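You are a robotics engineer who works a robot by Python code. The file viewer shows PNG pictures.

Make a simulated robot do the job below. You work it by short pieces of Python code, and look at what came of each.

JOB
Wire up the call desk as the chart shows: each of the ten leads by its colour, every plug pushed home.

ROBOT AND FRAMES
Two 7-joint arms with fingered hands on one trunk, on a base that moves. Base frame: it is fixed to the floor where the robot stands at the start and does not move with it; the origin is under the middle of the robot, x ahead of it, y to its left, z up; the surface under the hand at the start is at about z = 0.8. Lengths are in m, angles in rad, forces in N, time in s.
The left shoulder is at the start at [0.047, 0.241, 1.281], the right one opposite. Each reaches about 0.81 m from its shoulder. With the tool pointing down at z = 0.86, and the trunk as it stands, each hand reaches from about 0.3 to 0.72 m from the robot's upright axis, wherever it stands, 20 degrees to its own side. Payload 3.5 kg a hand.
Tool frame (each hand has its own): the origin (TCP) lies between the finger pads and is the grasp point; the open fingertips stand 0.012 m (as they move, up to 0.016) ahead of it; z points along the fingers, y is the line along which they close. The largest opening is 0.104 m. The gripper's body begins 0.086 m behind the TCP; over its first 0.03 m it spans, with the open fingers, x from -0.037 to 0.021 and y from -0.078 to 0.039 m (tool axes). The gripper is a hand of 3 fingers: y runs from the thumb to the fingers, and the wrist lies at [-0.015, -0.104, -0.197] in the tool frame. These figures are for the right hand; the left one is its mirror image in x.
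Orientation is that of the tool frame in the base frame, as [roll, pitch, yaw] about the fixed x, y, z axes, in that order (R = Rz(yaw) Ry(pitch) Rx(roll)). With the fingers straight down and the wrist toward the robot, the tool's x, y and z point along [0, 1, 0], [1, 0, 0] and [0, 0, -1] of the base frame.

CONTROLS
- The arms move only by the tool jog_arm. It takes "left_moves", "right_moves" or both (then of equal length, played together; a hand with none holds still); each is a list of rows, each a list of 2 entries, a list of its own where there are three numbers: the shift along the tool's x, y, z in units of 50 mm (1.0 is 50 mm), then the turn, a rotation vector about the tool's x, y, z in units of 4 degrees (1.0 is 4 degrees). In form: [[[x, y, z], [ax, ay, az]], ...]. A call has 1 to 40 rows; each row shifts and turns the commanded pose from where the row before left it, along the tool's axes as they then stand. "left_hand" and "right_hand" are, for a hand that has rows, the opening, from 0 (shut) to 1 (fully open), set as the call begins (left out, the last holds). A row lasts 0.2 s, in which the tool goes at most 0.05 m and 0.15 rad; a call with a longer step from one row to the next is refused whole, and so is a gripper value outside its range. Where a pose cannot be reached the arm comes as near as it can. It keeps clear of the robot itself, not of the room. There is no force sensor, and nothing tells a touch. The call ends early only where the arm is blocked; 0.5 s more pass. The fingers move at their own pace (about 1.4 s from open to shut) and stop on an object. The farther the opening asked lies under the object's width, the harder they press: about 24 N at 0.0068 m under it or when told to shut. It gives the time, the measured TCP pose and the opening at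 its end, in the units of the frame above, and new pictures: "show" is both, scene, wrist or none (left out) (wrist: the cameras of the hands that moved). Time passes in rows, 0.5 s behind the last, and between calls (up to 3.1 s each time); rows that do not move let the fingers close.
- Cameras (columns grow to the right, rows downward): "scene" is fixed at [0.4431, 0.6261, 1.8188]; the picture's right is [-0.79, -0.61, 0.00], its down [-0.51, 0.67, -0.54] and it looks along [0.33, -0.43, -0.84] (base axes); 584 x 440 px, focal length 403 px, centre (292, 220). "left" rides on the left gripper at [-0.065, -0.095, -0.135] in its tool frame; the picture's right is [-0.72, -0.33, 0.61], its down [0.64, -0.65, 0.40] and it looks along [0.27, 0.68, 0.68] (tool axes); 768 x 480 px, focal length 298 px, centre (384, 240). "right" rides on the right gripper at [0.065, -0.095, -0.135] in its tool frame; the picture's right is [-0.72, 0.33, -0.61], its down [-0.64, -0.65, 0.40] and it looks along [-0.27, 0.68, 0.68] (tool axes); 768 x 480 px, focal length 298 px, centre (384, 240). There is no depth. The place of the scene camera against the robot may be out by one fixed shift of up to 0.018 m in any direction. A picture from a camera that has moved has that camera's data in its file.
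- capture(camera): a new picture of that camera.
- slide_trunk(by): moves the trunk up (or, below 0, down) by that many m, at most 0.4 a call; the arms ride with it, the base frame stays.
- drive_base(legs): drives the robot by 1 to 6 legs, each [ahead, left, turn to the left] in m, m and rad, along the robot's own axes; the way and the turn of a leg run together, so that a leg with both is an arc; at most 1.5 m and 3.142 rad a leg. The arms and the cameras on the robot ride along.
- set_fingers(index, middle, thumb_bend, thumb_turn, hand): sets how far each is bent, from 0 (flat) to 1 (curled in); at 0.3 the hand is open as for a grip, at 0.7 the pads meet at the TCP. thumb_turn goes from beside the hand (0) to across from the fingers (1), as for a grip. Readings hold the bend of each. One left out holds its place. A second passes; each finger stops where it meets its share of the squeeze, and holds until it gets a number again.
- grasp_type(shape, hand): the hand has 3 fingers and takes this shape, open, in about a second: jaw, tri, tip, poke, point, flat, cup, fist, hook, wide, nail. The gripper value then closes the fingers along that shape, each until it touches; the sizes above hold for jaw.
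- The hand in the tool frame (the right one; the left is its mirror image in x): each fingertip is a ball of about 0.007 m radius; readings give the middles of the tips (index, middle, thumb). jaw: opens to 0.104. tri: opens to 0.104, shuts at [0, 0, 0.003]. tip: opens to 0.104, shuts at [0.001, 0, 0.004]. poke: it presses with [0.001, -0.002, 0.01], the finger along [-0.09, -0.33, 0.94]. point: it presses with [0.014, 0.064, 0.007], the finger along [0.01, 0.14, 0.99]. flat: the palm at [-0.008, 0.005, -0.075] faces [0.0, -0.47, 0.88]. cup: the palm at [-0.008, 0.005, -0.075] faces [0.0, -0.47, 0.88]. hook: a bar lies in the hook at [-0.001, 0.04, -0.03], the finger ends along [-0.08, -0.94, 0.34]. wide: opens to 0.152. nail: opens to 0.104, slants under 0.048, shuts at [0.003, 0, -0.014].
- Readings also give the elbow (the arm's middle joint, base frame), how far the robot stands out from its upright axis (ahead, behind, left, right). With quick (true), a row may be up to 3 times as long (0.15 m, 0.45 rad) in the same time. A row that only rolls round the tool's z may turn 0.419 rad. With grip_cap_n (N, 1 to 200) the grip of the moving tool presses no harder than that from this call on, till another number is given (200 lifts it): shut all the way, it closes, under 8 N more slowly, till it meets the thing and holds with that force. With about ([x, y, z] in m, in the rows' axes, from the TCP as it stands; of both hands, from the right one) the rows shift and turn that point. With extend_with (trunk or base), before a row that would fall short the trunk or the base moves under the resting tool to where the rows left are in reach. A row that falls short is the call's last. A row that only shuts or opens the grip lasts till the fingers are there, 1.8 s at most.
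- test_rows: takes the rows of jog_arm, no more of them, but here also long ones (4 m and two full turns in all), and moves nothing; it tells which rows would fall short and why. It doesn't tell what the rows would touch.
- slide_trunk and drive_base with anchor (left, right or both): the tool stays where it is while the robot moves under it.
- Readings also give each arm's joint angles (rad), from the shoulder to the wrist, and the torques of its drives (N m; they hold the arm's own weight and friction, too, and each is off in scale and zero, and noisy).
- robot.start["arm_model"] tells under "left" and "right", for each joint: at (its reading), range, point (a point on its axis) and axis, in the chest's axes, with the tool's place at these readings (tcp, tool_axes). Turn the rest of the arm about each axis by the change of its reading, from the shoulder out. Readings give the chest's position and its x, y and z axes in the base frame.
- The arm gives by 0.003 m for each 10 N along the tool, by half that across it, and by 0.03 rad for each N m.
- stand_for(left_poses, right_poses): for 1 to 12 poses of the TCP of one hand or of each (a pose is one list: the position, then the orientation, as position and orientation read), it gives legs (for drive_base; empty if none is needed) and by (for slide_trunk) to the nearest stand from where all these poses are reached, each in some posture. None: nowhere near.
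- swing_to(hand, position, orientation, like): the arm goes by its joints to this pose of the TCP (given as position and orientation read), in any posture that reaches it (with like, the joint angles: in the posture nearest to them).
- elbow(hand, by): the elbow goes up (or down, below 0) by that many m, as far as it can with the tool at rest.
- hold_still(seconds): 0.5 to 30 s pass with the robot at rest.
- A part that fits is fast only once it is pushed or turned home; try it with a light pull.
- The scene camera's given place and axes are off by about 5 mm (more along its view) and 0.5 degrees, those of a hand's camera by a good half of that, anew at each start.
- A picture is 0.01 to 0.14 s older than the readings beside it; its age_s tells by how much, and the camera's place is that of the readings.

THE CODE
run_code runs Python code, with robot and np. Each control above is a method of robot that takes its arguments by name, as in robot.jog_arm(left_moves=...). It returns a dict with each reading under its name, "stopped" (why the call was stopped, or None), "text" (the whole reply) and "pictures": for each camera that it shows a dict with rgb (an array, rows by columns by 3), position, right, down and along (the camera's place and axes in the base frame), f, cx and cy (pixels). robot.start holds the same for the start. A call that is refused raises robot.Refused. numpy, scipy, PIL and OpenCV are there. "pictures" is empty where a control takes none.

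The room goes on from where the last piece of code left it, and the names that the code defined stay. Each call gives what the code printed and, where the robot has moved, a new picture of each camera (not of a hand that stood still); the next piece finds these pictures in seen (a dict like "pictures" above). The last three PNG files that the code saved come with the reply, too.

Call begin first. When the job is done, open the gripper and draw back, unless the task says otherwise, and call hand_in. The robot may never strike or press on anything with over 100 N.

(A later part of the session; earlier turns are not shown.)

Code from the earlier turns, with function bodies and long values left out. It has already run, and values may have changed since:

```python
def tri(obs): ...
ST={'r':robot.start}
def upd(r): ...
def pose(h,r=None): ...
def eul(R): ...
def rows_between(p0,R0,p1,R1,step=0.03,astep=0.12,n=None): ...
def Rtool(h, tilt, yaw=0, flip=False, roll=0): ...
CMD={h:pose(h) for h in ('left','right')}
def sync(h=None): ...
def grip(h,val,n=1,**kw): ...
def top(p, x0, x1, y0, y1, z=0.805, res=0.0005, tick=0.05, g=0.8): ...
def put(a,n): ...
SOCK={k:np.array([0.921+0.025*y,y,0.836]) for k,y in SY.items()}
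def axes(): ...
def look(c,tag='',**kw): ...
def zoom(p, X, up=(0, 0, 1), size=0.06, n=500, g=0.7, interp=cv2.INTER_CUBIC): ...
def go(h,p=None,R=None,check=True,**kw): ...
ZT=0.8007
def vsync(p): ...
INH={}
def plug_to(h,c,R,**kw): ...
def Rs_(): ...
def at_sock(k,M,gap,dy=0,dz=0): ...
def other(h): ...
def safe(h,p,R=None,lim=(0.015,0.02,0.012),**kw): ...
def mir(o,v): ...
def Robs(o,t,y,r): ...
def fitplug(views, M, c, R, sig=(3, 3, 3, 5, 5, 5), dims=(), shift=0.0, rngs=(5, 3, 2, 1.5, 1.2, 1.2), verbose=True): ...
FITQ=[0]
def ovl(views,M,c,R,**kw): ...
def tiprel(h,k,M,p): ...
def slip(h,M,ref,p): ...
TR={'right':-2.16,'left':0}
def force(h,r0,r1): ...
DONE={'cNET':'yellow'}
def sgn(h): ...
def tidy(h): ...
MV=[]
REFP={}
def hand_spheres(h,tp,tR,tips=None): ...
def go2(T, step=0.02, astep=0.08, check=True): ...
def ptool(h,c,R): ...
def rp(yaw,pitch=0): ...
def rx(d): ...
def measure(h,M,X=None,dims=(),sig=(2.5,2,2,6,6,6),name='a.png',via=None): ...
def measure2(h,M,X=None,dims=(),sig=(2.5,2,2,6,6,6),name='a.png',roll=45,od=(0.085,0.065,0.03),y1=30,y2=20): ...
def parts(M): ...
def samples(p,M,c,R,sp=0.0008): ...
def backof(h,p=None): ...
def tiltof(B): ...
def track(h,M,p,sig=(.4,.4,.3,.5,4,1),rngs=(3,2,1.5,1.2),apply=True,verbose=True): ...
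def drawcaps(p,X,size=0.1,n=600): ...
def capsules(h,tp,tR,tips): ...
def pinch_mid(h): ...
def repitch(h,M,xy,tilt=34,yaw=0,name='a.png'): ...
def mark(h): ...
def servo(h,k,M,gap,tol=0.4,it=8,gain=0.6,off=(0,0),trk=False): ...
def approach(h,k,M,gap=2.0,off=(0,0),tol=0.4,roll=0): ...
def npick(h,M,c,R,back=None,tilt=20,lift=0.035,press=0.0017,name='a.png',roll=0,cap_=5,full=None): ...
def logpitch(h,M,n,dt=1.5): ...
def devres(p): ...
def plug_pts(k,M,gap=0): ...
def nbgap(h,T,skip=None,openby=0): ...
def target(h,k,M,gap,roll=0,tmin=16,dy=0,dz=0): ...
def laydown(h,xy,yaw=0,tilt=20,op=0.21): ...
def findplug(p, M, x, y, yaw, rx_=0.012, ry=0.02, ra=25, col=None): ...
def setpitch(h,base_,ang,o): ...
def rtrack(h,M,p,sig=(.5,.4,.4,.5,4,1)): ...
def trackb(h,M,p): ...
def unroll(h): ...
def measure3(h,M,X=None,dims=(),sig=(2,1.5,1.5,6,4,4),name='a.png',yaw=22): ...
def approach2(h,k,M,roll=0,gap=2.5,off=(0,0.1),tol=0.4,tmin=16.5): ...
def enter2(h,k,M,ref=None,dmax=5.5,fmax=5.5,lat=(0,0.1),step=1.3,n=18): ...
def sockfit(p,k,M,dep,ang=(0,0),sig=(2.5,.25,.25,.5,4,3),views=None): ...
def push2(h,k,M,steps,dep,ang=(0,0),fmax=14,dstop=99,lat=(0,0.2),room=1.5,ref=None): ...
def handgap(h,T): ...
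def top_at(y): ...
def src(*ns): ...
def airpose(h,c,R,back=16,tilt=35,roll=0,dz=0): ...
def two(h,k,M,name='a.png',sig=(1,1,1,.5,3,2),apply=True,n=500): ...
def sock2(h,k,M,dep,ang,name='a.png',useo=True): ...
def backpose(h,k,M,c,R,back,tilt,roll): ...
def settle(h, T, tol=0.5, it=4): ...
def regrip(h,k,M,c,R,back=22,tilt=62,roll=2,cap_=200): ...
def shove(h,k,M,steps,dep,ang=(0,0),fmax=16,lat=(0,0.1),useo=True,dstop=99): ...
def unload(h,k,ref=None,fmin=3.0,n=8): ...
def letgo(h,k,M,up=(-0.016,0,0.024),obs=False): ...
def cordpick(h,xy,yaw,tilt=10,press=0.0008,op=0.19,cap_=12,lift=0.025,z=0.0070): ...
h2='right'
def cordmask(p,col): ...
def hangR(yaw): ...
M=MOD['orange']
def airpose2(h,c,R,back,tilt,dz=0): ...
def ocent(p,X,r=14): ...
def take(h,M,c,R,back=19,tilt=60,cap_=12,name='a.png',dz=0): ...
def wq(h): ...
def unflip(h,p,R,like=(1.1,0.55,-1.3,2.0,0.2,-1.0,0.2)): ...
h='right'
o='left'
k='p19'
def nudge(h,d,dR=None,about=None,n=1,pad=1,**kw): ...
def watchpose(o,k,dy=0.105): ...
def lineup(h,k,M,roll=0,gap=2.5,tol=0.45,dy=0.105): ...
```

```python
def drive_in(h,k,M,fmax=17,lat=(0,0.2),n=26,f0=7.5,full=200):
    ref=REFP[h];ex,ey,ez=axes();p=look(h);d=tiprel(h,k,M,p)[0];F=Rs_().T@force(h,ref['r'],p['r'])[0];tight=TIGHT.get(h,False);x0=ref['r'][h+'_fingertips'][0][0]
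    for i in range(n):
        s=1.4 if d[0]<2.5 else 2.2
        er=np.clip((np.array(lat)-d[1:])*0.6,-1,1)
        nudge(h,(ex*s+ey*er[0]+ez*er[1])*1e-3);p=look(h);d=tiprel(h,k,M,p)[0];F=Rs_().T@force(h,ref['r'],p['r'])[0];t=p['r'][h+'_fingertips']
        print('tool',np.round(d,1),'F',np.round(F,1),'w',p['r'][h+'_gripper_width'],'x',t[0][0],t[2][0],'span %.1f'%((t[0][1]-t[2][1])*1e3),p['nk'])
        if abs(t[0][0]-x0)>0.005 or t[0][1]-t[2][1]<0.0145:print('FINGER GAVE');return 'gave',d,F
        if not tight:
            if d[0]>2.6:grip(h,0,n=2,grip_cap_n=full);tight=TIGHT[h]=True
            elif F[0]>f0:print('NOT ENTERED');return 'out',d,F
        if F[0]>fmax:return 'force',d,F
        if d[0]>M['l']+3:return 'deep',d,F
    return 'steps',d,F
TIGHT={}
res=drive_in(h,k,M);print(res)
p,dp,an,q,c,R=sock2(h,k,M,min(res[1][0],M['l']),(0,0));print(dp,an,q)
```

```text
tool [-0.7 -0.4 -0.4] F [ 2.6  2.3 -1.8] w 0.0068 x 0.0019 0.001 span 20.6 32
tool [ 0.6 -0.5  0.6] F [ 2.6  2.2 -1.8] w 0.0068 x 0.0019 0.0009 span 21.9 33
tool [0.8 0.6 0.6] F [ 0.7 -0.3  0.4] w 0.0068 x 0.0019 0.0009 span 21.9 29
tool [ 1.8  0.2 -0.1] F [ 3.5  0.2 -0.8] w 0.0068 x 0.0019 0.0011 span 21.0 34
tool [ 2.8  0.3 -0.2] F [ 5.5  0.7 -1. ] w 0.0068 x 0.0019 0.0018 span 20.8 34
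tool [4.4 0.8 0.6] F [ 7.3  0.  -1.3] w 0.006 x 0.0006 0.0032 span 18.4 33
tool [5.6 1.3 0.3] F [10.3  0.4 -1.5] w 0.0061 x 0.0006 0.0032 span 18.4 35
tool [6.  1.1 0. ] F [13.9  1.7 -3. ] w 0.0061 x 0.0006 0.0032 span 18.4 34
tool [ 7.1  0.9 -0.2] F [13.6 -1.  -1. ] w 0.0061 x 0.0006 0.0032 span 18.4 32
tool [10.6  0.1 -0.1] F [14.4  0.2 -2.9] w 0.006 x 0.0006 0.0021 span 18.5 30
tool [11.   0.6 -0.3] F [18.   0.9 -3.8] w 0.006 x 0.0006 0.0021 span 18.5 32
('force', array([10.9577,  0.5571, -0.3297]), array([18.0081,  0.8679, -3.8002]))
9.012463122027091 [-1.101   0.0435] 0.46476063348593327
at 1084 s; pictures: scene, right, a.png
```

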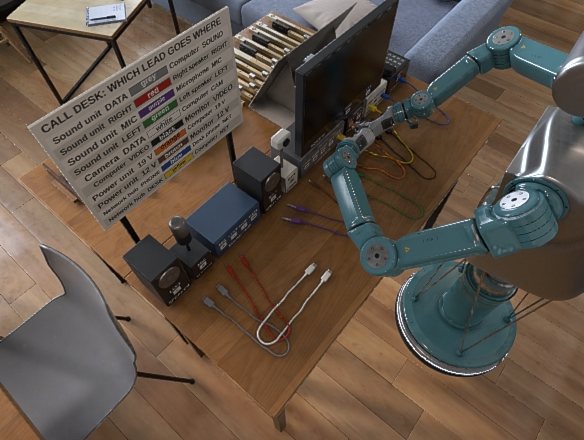

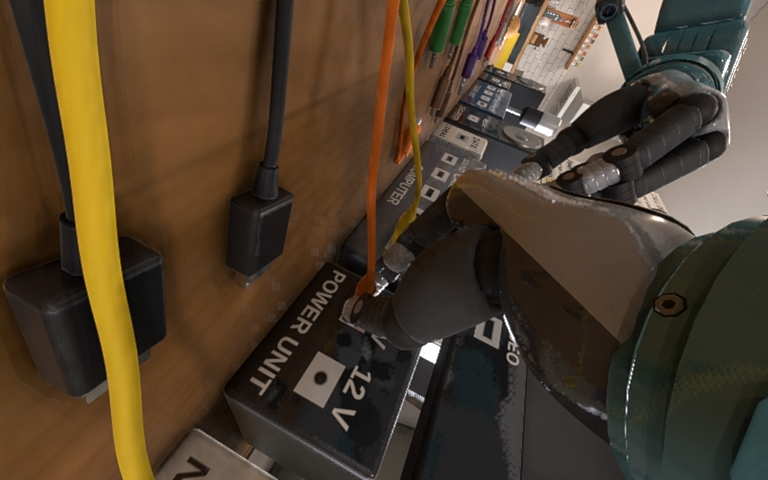

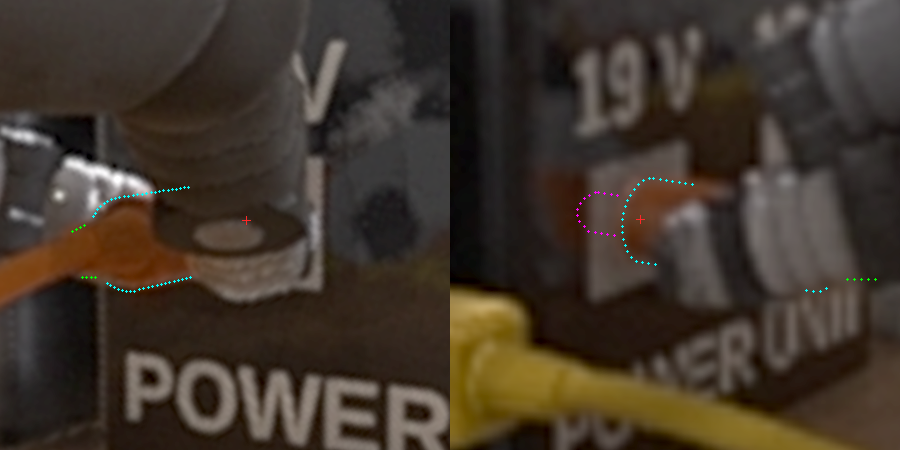

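```python
g=letgo(h,k,M,up=(-0.02,-0.012,0.035));TIGHT[h]=False
if g<0.8:DONE[k]='orange'
safe(h,[0.78,-0.43,0.93],Robs(h,45,-15,-10),lim=(0.010,0.012,0.004))
safe(o,[0.80,-0.16,0.915],Robs(o,22,0,0),lim=(0.010,0.012,0.004),pad=1)
pl=look(o);put(top(pl,0.92,0.68,-0.08,-0.34,z=ZT+0.005,res=0.0003,tick=0.02),'b.png');print(ST['r']['left_joint angles'])
```

```text
unload [18.   0.9 -3.8]
  unload [ 8.7 -2.2 -1.4]
  unload [ 3.5 -4.1  0.2]
p19 tip rel mm (in,left,up) [8.78 0.04 0.07] roll,pitch(down+),yaw [-0.  -0.1  2.5]
GAP 0.72 q 0.63 52 23
[1.244, 0.689, -1.047, 1.826, 1.321, -1.1, -0.714]
at 1092 s; pictures: scene, right, left, a.png, b.png
```

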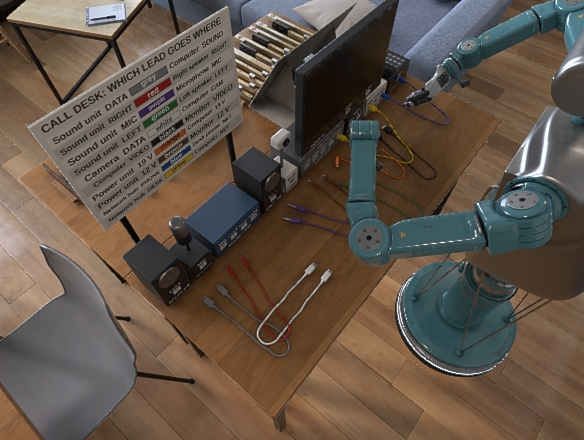

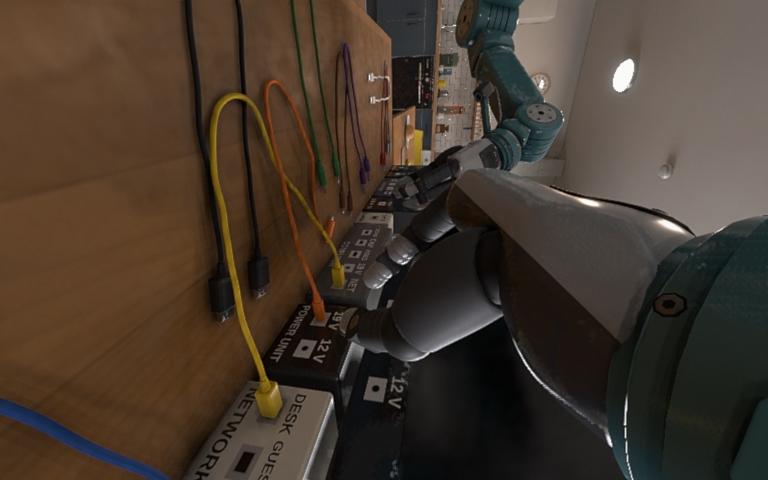

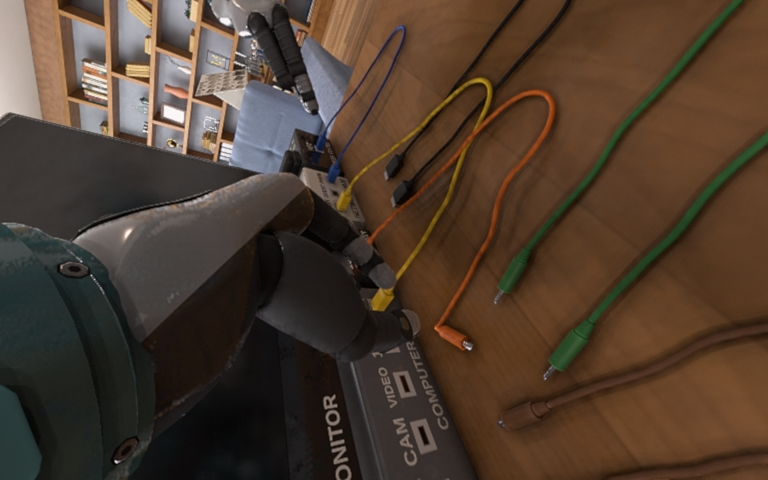

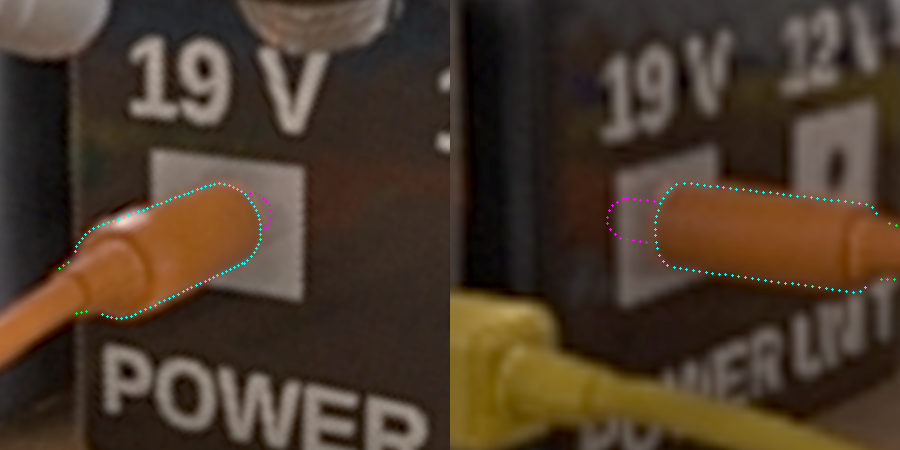

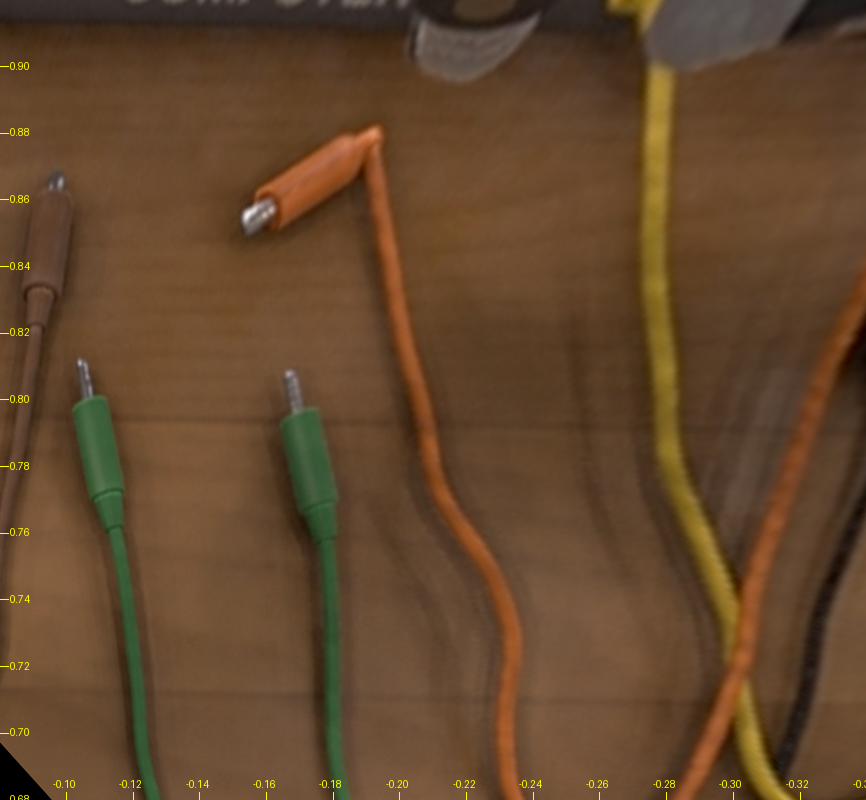

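```python
safe(h,[0.77,-0.31,0.90],Rtool(h,25,yaw=-10),lim=(0.010,0.012,0.004),pad=1);pr=look(h)
def heightpics(pa,pb,x0,x1,y0,y1,zs,res=0.00035):
    return np.hstack([((top(pa,x0,x1,y0,y1,z=ZT+z,res=res,tick=0.02).astype(float)+top(pb,x0,x1,y0,y1,z=ZT+z,res=res,tick=0.02))/2).astype(np.uint8) for z in zs])
put(heightpics(pl,pr,0.86,0.64,-0.17,-0.29,(0.005,0.011,0.017,0.023)),'a.png');print(pr['nk'])
```

```text
23
at 1094 s; pictures: scene, right, a.png
```

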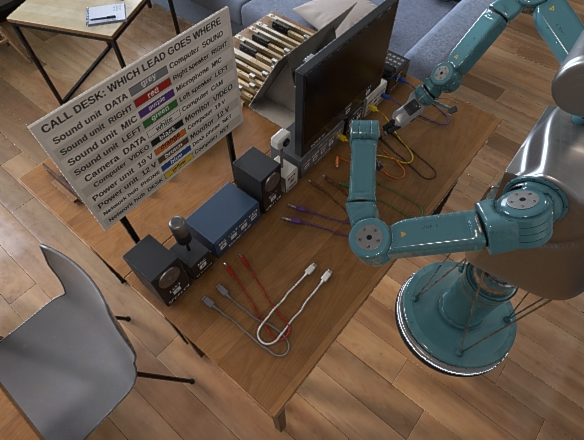

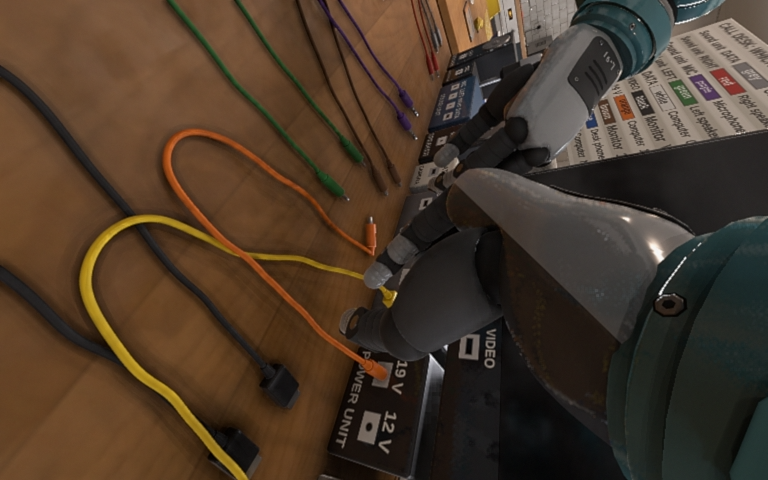

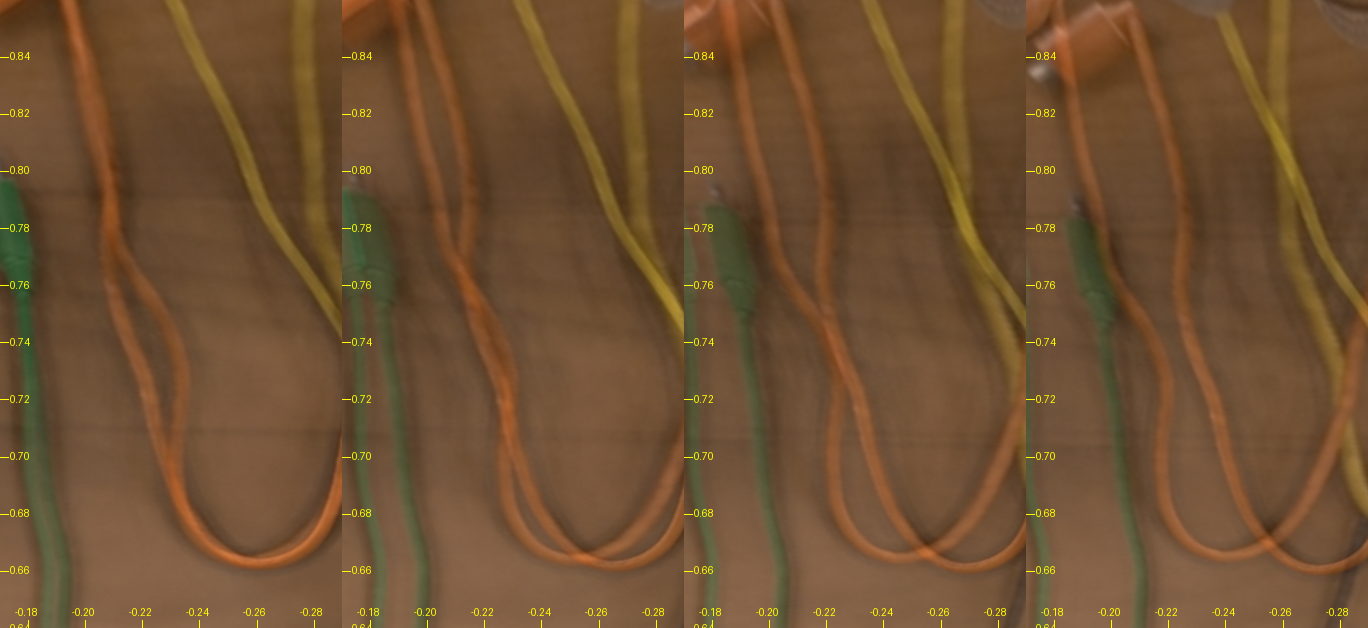

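```python
safe(o,[0.76,-0.03,0.95],Robs(o,35,0,0),lim=(0.010,0.012,0.004))
cordpick(h,(0.735,-0.2235),17,tilt=25,press=0,z=0.0128,op=0.17,cap_=12,lift=0.02)
t=ST['r'][h+'_fingertips'];span=t[0][1]-t[2][1];print(span)
if span>0.0105:
    go(h,[0.71,-0.23,0.88],step=0.01)
    safe(h,[0.745,-0.24,0.97],Rtool(h,0,yaw=17),step=0.01,astep=0.05)
    safe(h,[0.76,-0.24,1.045],Rtool(h,-10,yaw=17),step=0.01,astep=0.05,pad=2)
    pl=look(o);put(zoom(pl,[0.78,-0.25,0.92],size=0.33,n=700)['rgb'],'b.png');print(wq(h),ST['r']['right_joint angles'])
```

```text
h [12.2 13.7] F [-0.  -0.  -0.5]
w 0.0 [0.0006, 0.0044, 0.0045] [-0.0003, -0.006, 0.0037]
w 0.0 [0.0006, 0.0044, 0.0045] [-0.0003, -0.006, 0.0037]
0.0104
at 1103 s; pictures: scene, right, left, a.png
```

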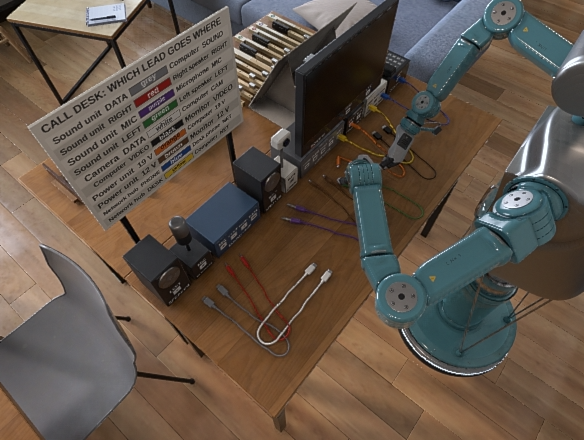

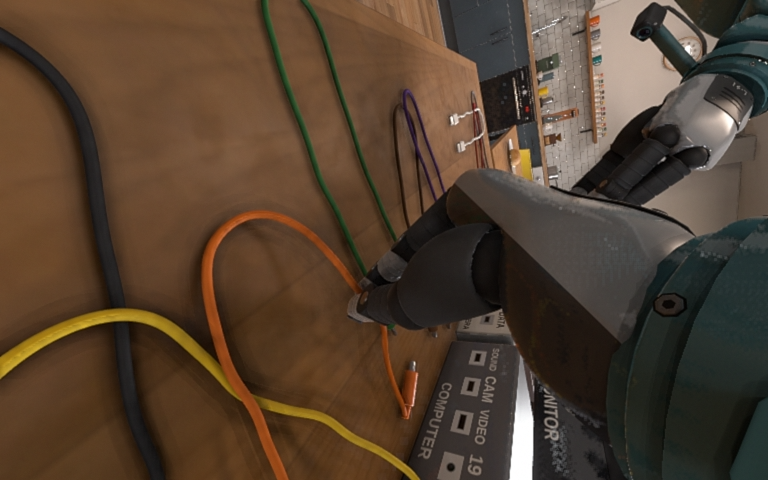

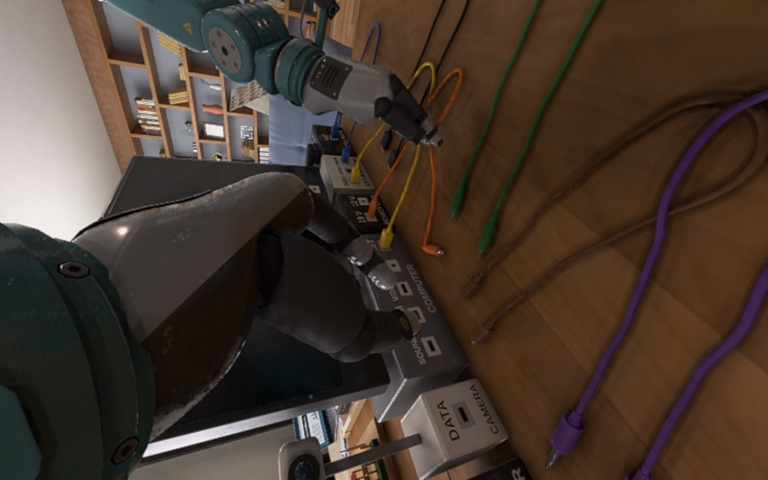

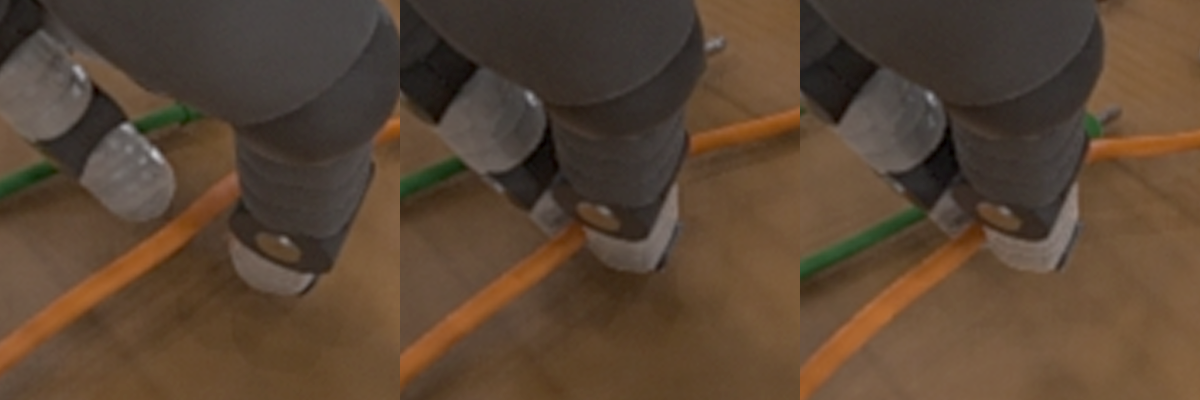

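```python
go(h,[0.71,-0.23,0.88],step=0.01)
safe(h,[0.745,-0.24,0.97],Rtool(h,0,yaw=17),step=0.01,astep=0.05)
safe(h,[0.755,-0.24,1.035],Rtool(h,-15,yaw=17),step=0.01,astep=0.05,pad=2)
pl=look(o);put(zoom(pl,[0.78,-0.25,0.92],size=0.33,n=700)['rgb'],'b.png');print(wq(h),ST['r']['right_joint angles'])
```

```text
Traceback (most recent call last):
  File "code151", line 4, in <module>
    safe(h,[0.755,-0.24,1.035],Rtool(h,-15,yaw=17),step=0.01,astep=0.05,pad=2)
    ~~~~^^^^^^^^^^^^^^^^^^^^^^^^^^^^^^^^^^^^^^^^^^^^^^^^^^^^^^^^^^^^^^^^^^^^^^
  File "code30", line 11, in safe
    if (m<lim).any():raise RuntimeError('clearance %s'%m)
                     ^^^^^^^^^^^^^^^^^^^^^^^^^^^^^^^^^^^^
RuntimeError: clearance [0.0117 0.1657 0.1338]
at 1107 s; pictures: scene, right
```

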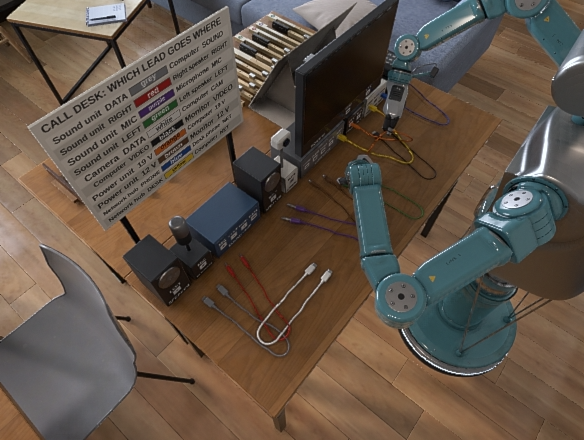

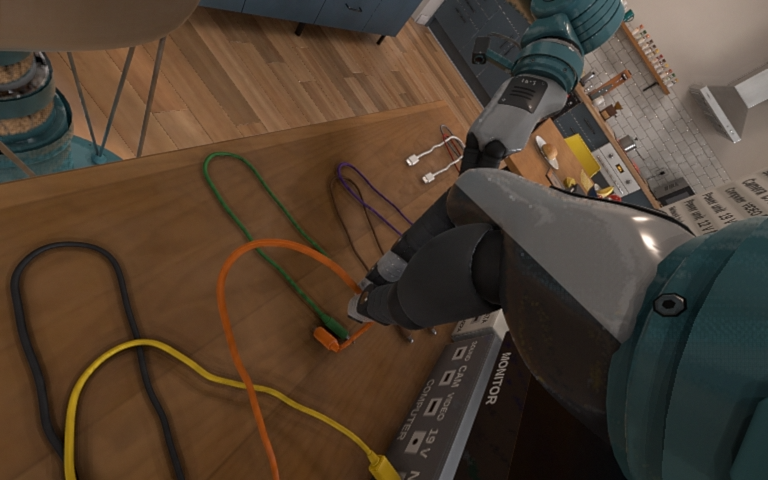

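```python
safe(h,[0.745,-0.24,1.03],Rtool(h,0,yaw=12),step=0.01,astep=0.05,pad=2)
safe(o,[0.78,-0.06,0.93],Robs(o,40,0,0),lim=(0.010,0.012,0.004),pad=3)
upd(robot.hold_still(seconds=2))
pl=look(o);pr=look(h);put(np.hstack([zoom(pl,[0.78,-0.25,0.92],size=0.33,n=600)['rgb'],zoom(pr,[0.79,-0.23,0.87],size=0.15,n=600,up=(1,0,0))['rgb']]),'b.png');print(wq(h),ST['r']['right_joint angles'],pl['nk'],pr['nk'])
```

```text
(0.0, [0.0011, 0.0053, 0.0043], [-0.0003, -0.006, 0.0037]) [2.44, 0.117, -2.402, 1.44, 0.033, 0.869, 1.756] 36 5
at 1114 s; pictures: scene, right, left, b.png
```

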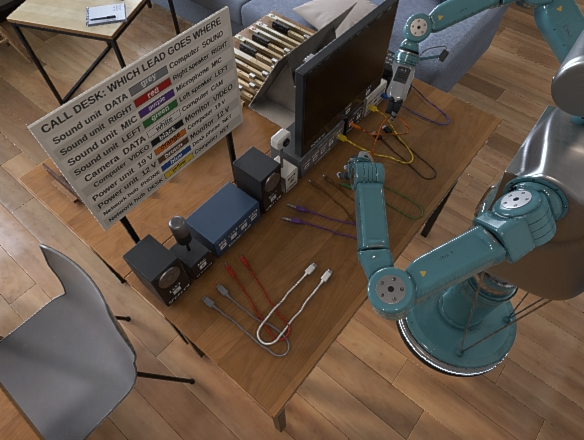

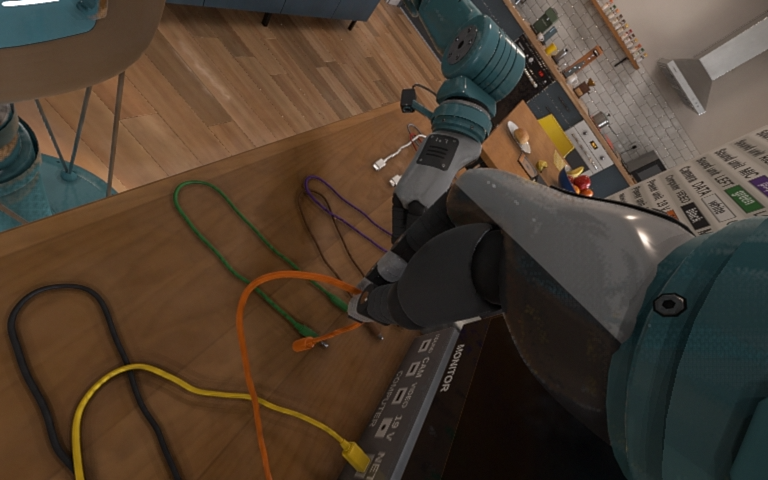

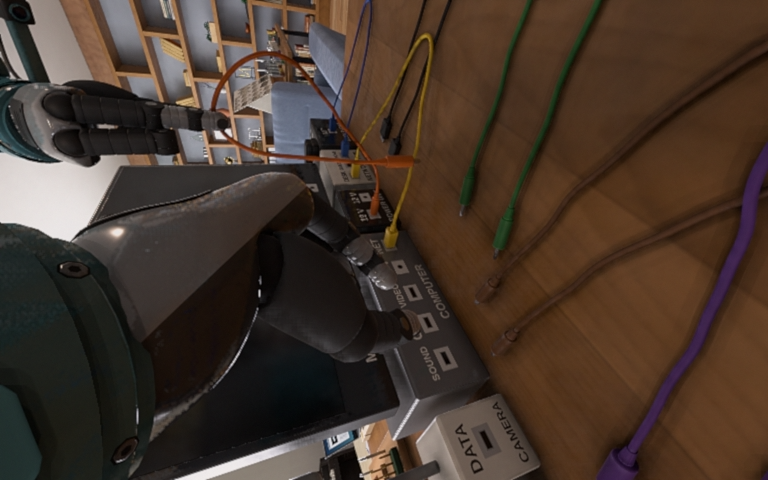

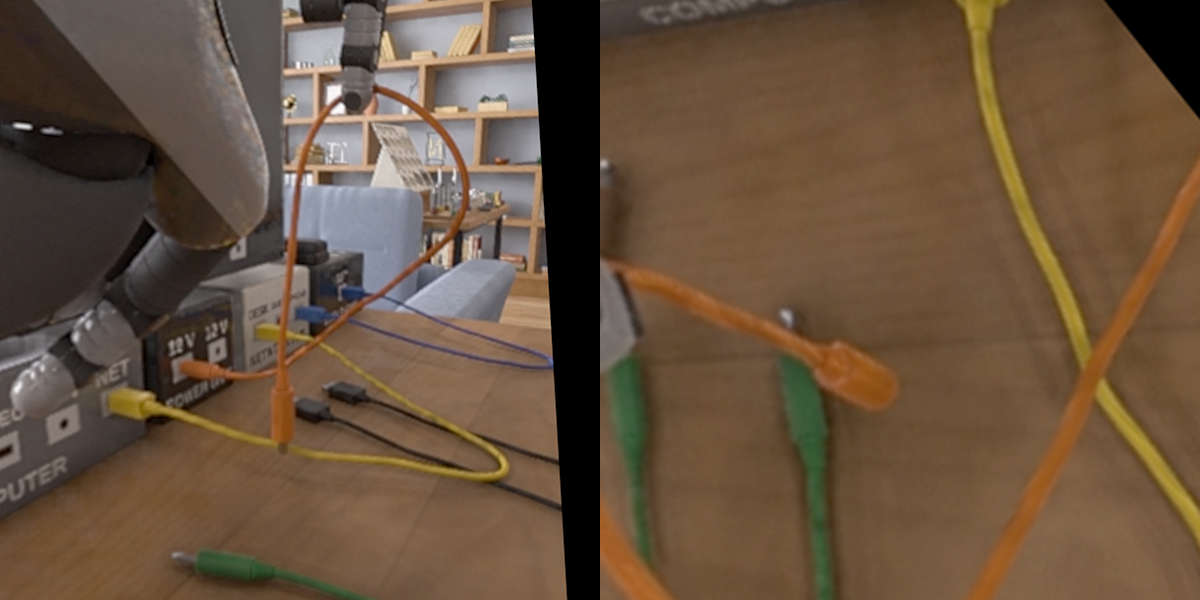

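```python
def hangtake(h,M,c,yaw=None,back=19,tilt=60,cap_=12,doit=True):
    o=other(h);yaw=yaw if yaw is not None else sgn(h)*80
    po=look(o);p=look(h);R=hangR(yaw);s=sgn(h)
    m,c,R=fitplug([p,po],M,c,R,sig=(3,3,3,.5,3,3),shift=[0,1.0],rngs=(5,4,3,2,1.5,1.2))
    T=airpose2(h,c,R,back,tilt);side=R[:,2]
    safe(h,T[0]+side*0.05+[0,0,0.005],T[1],grip=(M['W']+11)/104,lim=(0.008,0.012,0.01),pad=3)
    p=look(h);po=look(o)
    if p['nk']>=8:vsync(p)
    m,c,R=fitplug([p,po],M,c,R,sig=(2,3,3,.5,2,2),shift=[0,1.0],rngs=(5,4,3,2,1.5,1.2));T=airpose2(h,c,R,back,tilt)
    safe(h,T[0]+side*0.022+[0,0,-0.012],T[1],step=0.008,pad=2,lim=(0.008,0.012,0.006));p2=look(h)
    if p2['nk']>=8:vsync(p2)
    m,c,R=fitplug([p2,p,po],M,c,R,sig=(2,2,2,.5,2,2),shift=[0,0.3,1.0],rngs=(4,3,2,1.5,1.2));q=FITQ[0]
    put(ovl([p2,p,po],M,c,R,n=400),'b.png')
    if q>0.45 and doit:take(h,M,c,R,back,tilt,cap_)
    else:print('NOT TAKEN')
    return c,R
c,e=tri([(pl,412,162),(pr,297,346)]);print(c,e)
h,o='left','right'
c,R=hangtake(h,M,c)
```

```text
[ 0.7697 -0.2134  0.8515] [0.000739465018088195, 0.0007394650180885286]
fit c [ 0.7735 -0.2182  0.8538] rpy [-172.2   89.5  -92.2] n 165 q 0.75 sd [0.5 0.5 0.7 0.  0.8 0.6] {} sh [0.  0.5]
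fit c [ 0.7735 -0.2181  0.8531] rpy [-146.2   89.3  -66.2] n 170 q 0.73 sd [0.8 0.5 0.3 0.  0.5 0.6] {} sh [0. 1.]
fit c [ 0.7729 -0.2178  0.8535] rpy [-146.9   89.7  -66.9] n 297 q 0.72 sd [0.7 0.4 0.2 0.  0.3 0.5] {} sh [0.  0.3 1.5]
err [-0.14 -0.16 -0.7 ] 34
w 0.0099 [-0.0006, 0.0101, 0.0023] [-0.0005, -0.0117, 0.002]
at 1131 s; pictures: scene, left, b.png, a.png
```

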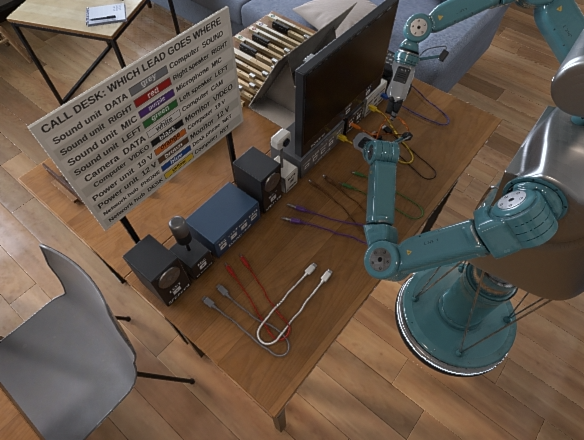

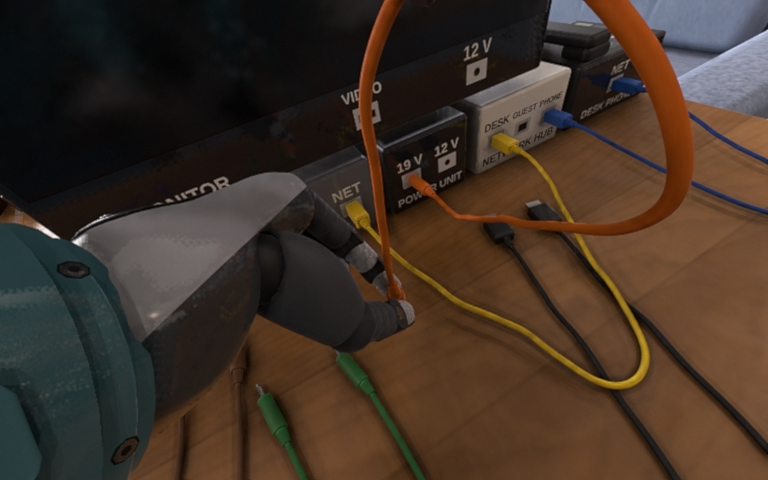

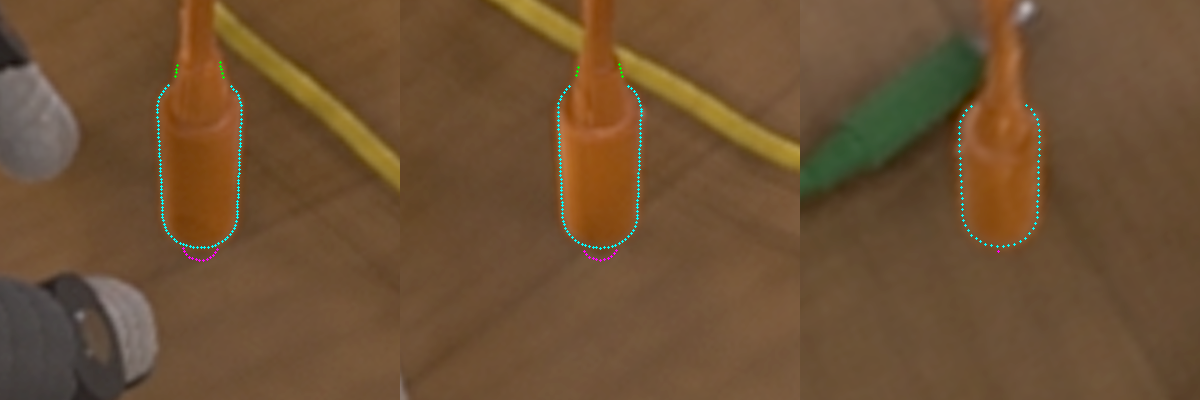

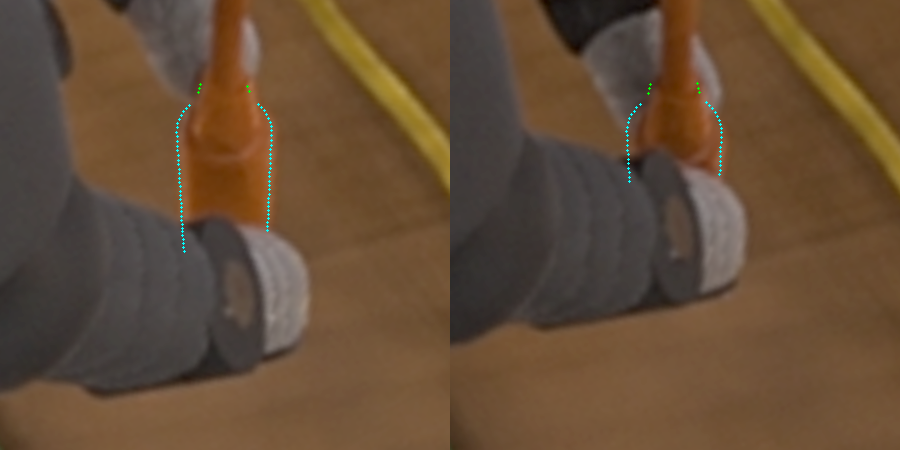

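```python
go2({h:ptool(h,[0.785,-0.22,0.885],rp(40,45)),o:(np.array([0.70,-0.315,0.975]),Rtool(o,15,yaw=20))},step=0.008,astep=0.05)
grip(o,0.3,n=4,grip_cap_n=200)
safe(o,[0.72,-0.38,1.01],Rtool(o,25,yaw=5),lim=(0.01,0.01,0.005))
safe(h,*ptool(h,[0.775,-0.22,0.875],rp(0,0)),step=0.008,astep=0.05,lim=(0.01,0.01,0.005));print(wq(h))
safe(o,[0.78,-0.40,0.94],Robs(o,42,-12,-12),grip=0.2);tidy(o);print(ST['r']['right_joint angles'],ST['r']['left_joint angles'])
m,c,R=measure(h,M,X=[0.77,-0.215,0.875],sig=(2.5,2,2,6,8,8))
print(wq(h),tiltof(INH[h][1]),backof(h))
```

```text
(0.01, [-0.0006, 0.0101, 0.0023], [-0.001, -0.0114, 0.0016])
elbow right [1.038, 1.035, -0.963, 2.002, -1.443, 0.656, 1.817]
[1.038, 1.035, -0.963, 2.002, -1.443, 0.656, 1.817] [1.105, 0.714, -1.503, 2.225, -0.045, -0.864, -0.052]
nk [28, 32, 29]
fit c [ 0.772  -0.2143  0.8758] rpy [-0.3 -2.1 -6.7] n 573 q 0.68 sd [0.3 0.3 0.2 0.  0.3 0.2] {} sh [0.  0.2 0.5]
in hand (roll,pitch,yaw vs tilt 35): [ 1.5 23.   3.6] [10.  -1.5 21.8]
(0.01, [-0.0006, 0.0101, 0.0023], [-0.001, -0.0114, 0.0016]) 58.04377558596224 22.556030996705484
at 1154 s; pictures: scene, right, left, a.png
```

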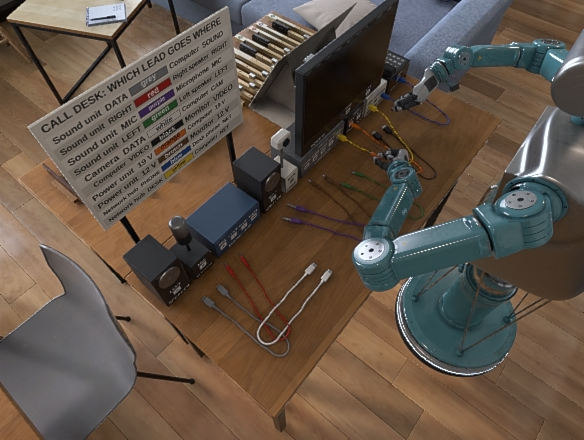

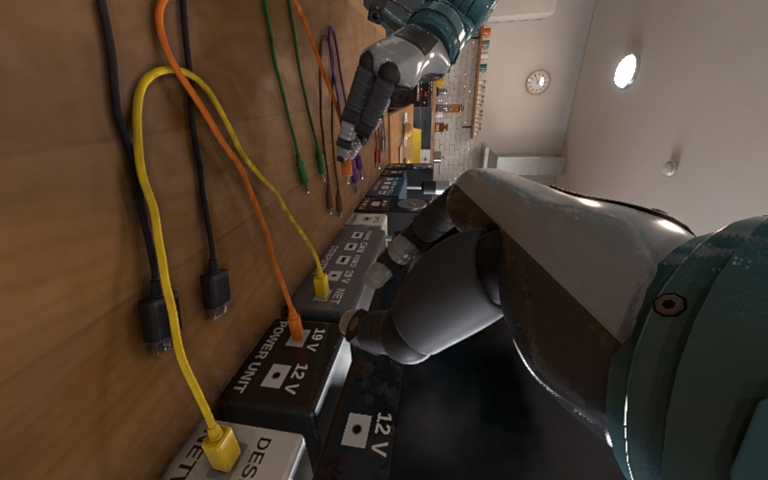

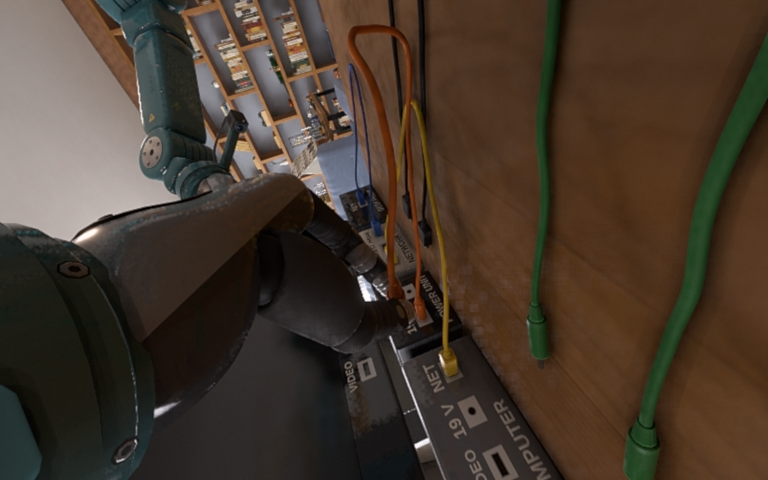

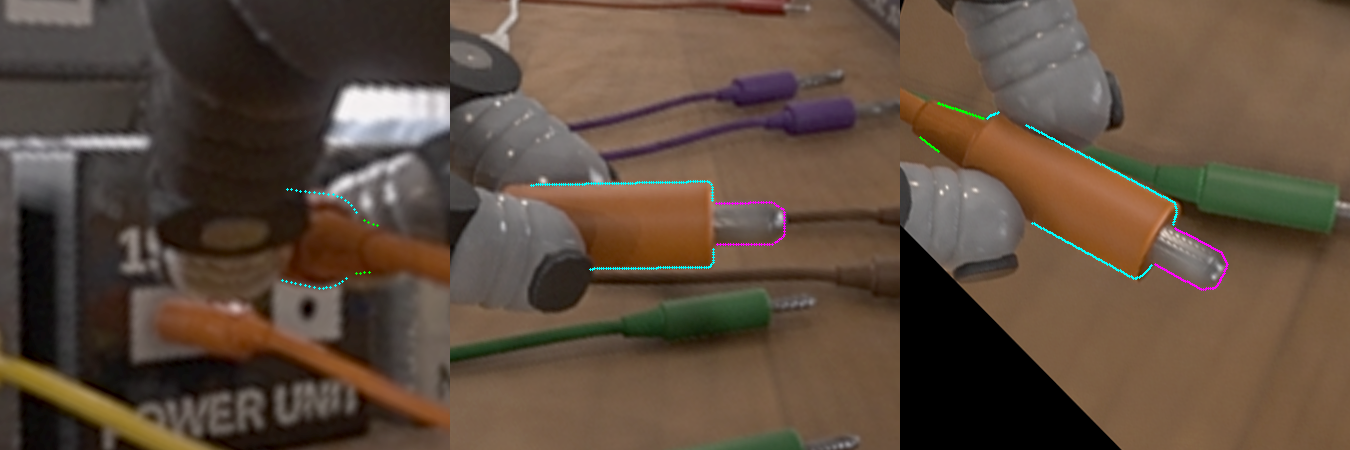

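```python
def tidy(h):
    q=ST['r'][h+'_joint angles'];ez_=ST['r'][h+'_elbow'][2]
    if -0.45<q[5]<0.05 and ez_>1.03 and q[4]>-0.2: upd(robot.elbow(hand=h,by=-min(0.12,ez_-1.0)));print('elbow',h,ST['r'][h+'_joint angles'])
k='c19'
p,po=lineup(h,k,M,roll=-2)
import shutil;shutil.copy('a.png','b.png')
TIGHT[h]=False
res=drive_in(h,k,M,fmax=18);print(res)
p,dp,an,q,c,R=sock2(h,k,M,min(res[1][0],M['l']),(0,0));print(dp,an,q)
```

```text
at home: neighbours {'cNET': 10.1, 'p19': 79.6} face 14.3 desk 29.2
q [1.276, 0.649, -1.569, 1.669, 0.22, -0.297, -0.166] slip [-0.41 -0.21]
  servo [-3.14 -0.22 -0.61] [-0.5 -0. ] 22 sd 0.10 
  servo [-2.47  0.2   0.46] [-0.5 -0. ] 21 sd 0.10 
two: tip [-1.1  -0.15  0.69] [-2.  -0.2] q 0.64 was [-2.46  0.2   0.46] w 0.0078
tool [-1.1  0.2  0.3] F [ 1.2 -1.  -0.6] w 0.0078 x -0.0014 0.0006 span 20.0 21
tool [-0.1  0.1  0.2] F [ 1.1 -0.5  0.2] w 0.0078 x -0.0014 -0.0015 span 20.5 21
tool [ 0.6 -0.   0.3] F [ 2.5 -1.  -0.4] w 0.0077 x -0.0014 -0.0015 span 20.5 21
tool [ 1.2 -0.1  0.4] F [ 2.9 -0.9 -0.1] w 0.0077 x -0.0014 -0.0015 span 20.5 21
tool [2.  0.1 0.5] F [ 4.6 -1.1 -0.5] w 0.0077 x -0.0014 -0.0015 span 20.5 21
tool [ 3.2 -0.  -0.4] F [ 5.7 -1.  -0.5] w 0.0078 x -0.0014 -0.0015 span 20.5 21
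tool [ 4.4 -0.7  0.9] F [4.5 0.6 0.5] w 0.0072 x -0.0014 -0.002 span 19.0 20
tool [ 5.7 -0.9  0. ] F [ 8.8  0.8 -0.4] w 0.0072 x -0.0014 -0.0028 span 19.1 23
tool [ 6.3 -1.1  0. ] F [9.2 1.5 0.8] w 0.0072 x -0.0014 -0.0028 span 19.1 23
tool [ 9.9 -0.2  0.3] F [11.  -0.4 -1.8] w 0.0072 x -0.0014 -0.0024 span 19.2 20
tool [10.6 -0.1  0.5] F [13.7 -0.9 -1.9] w 0.0076 x -0.0014 -0.0024 span 19.2 20
tool [10.9 -0.3  0.4] F [15.3 -0.5 -1.9] w 0.0077 x -0.0014 -0.0024 span 19.2 20
tool [11.7 -0.5  0.5] F [18.7 -2.7 -3. ] w 0.0078 x -0.0014 -0.0024 span 19.2 20
('force', array([11.7482, -0.4709,  0.5145]), array([18.7402, -2.6565, -2.9865]))
9.088532349014796 [-2.4624  0.7109] 0.5762573203796698
at 1168 s; pictures: scene, right, left, b.png, a.png
```

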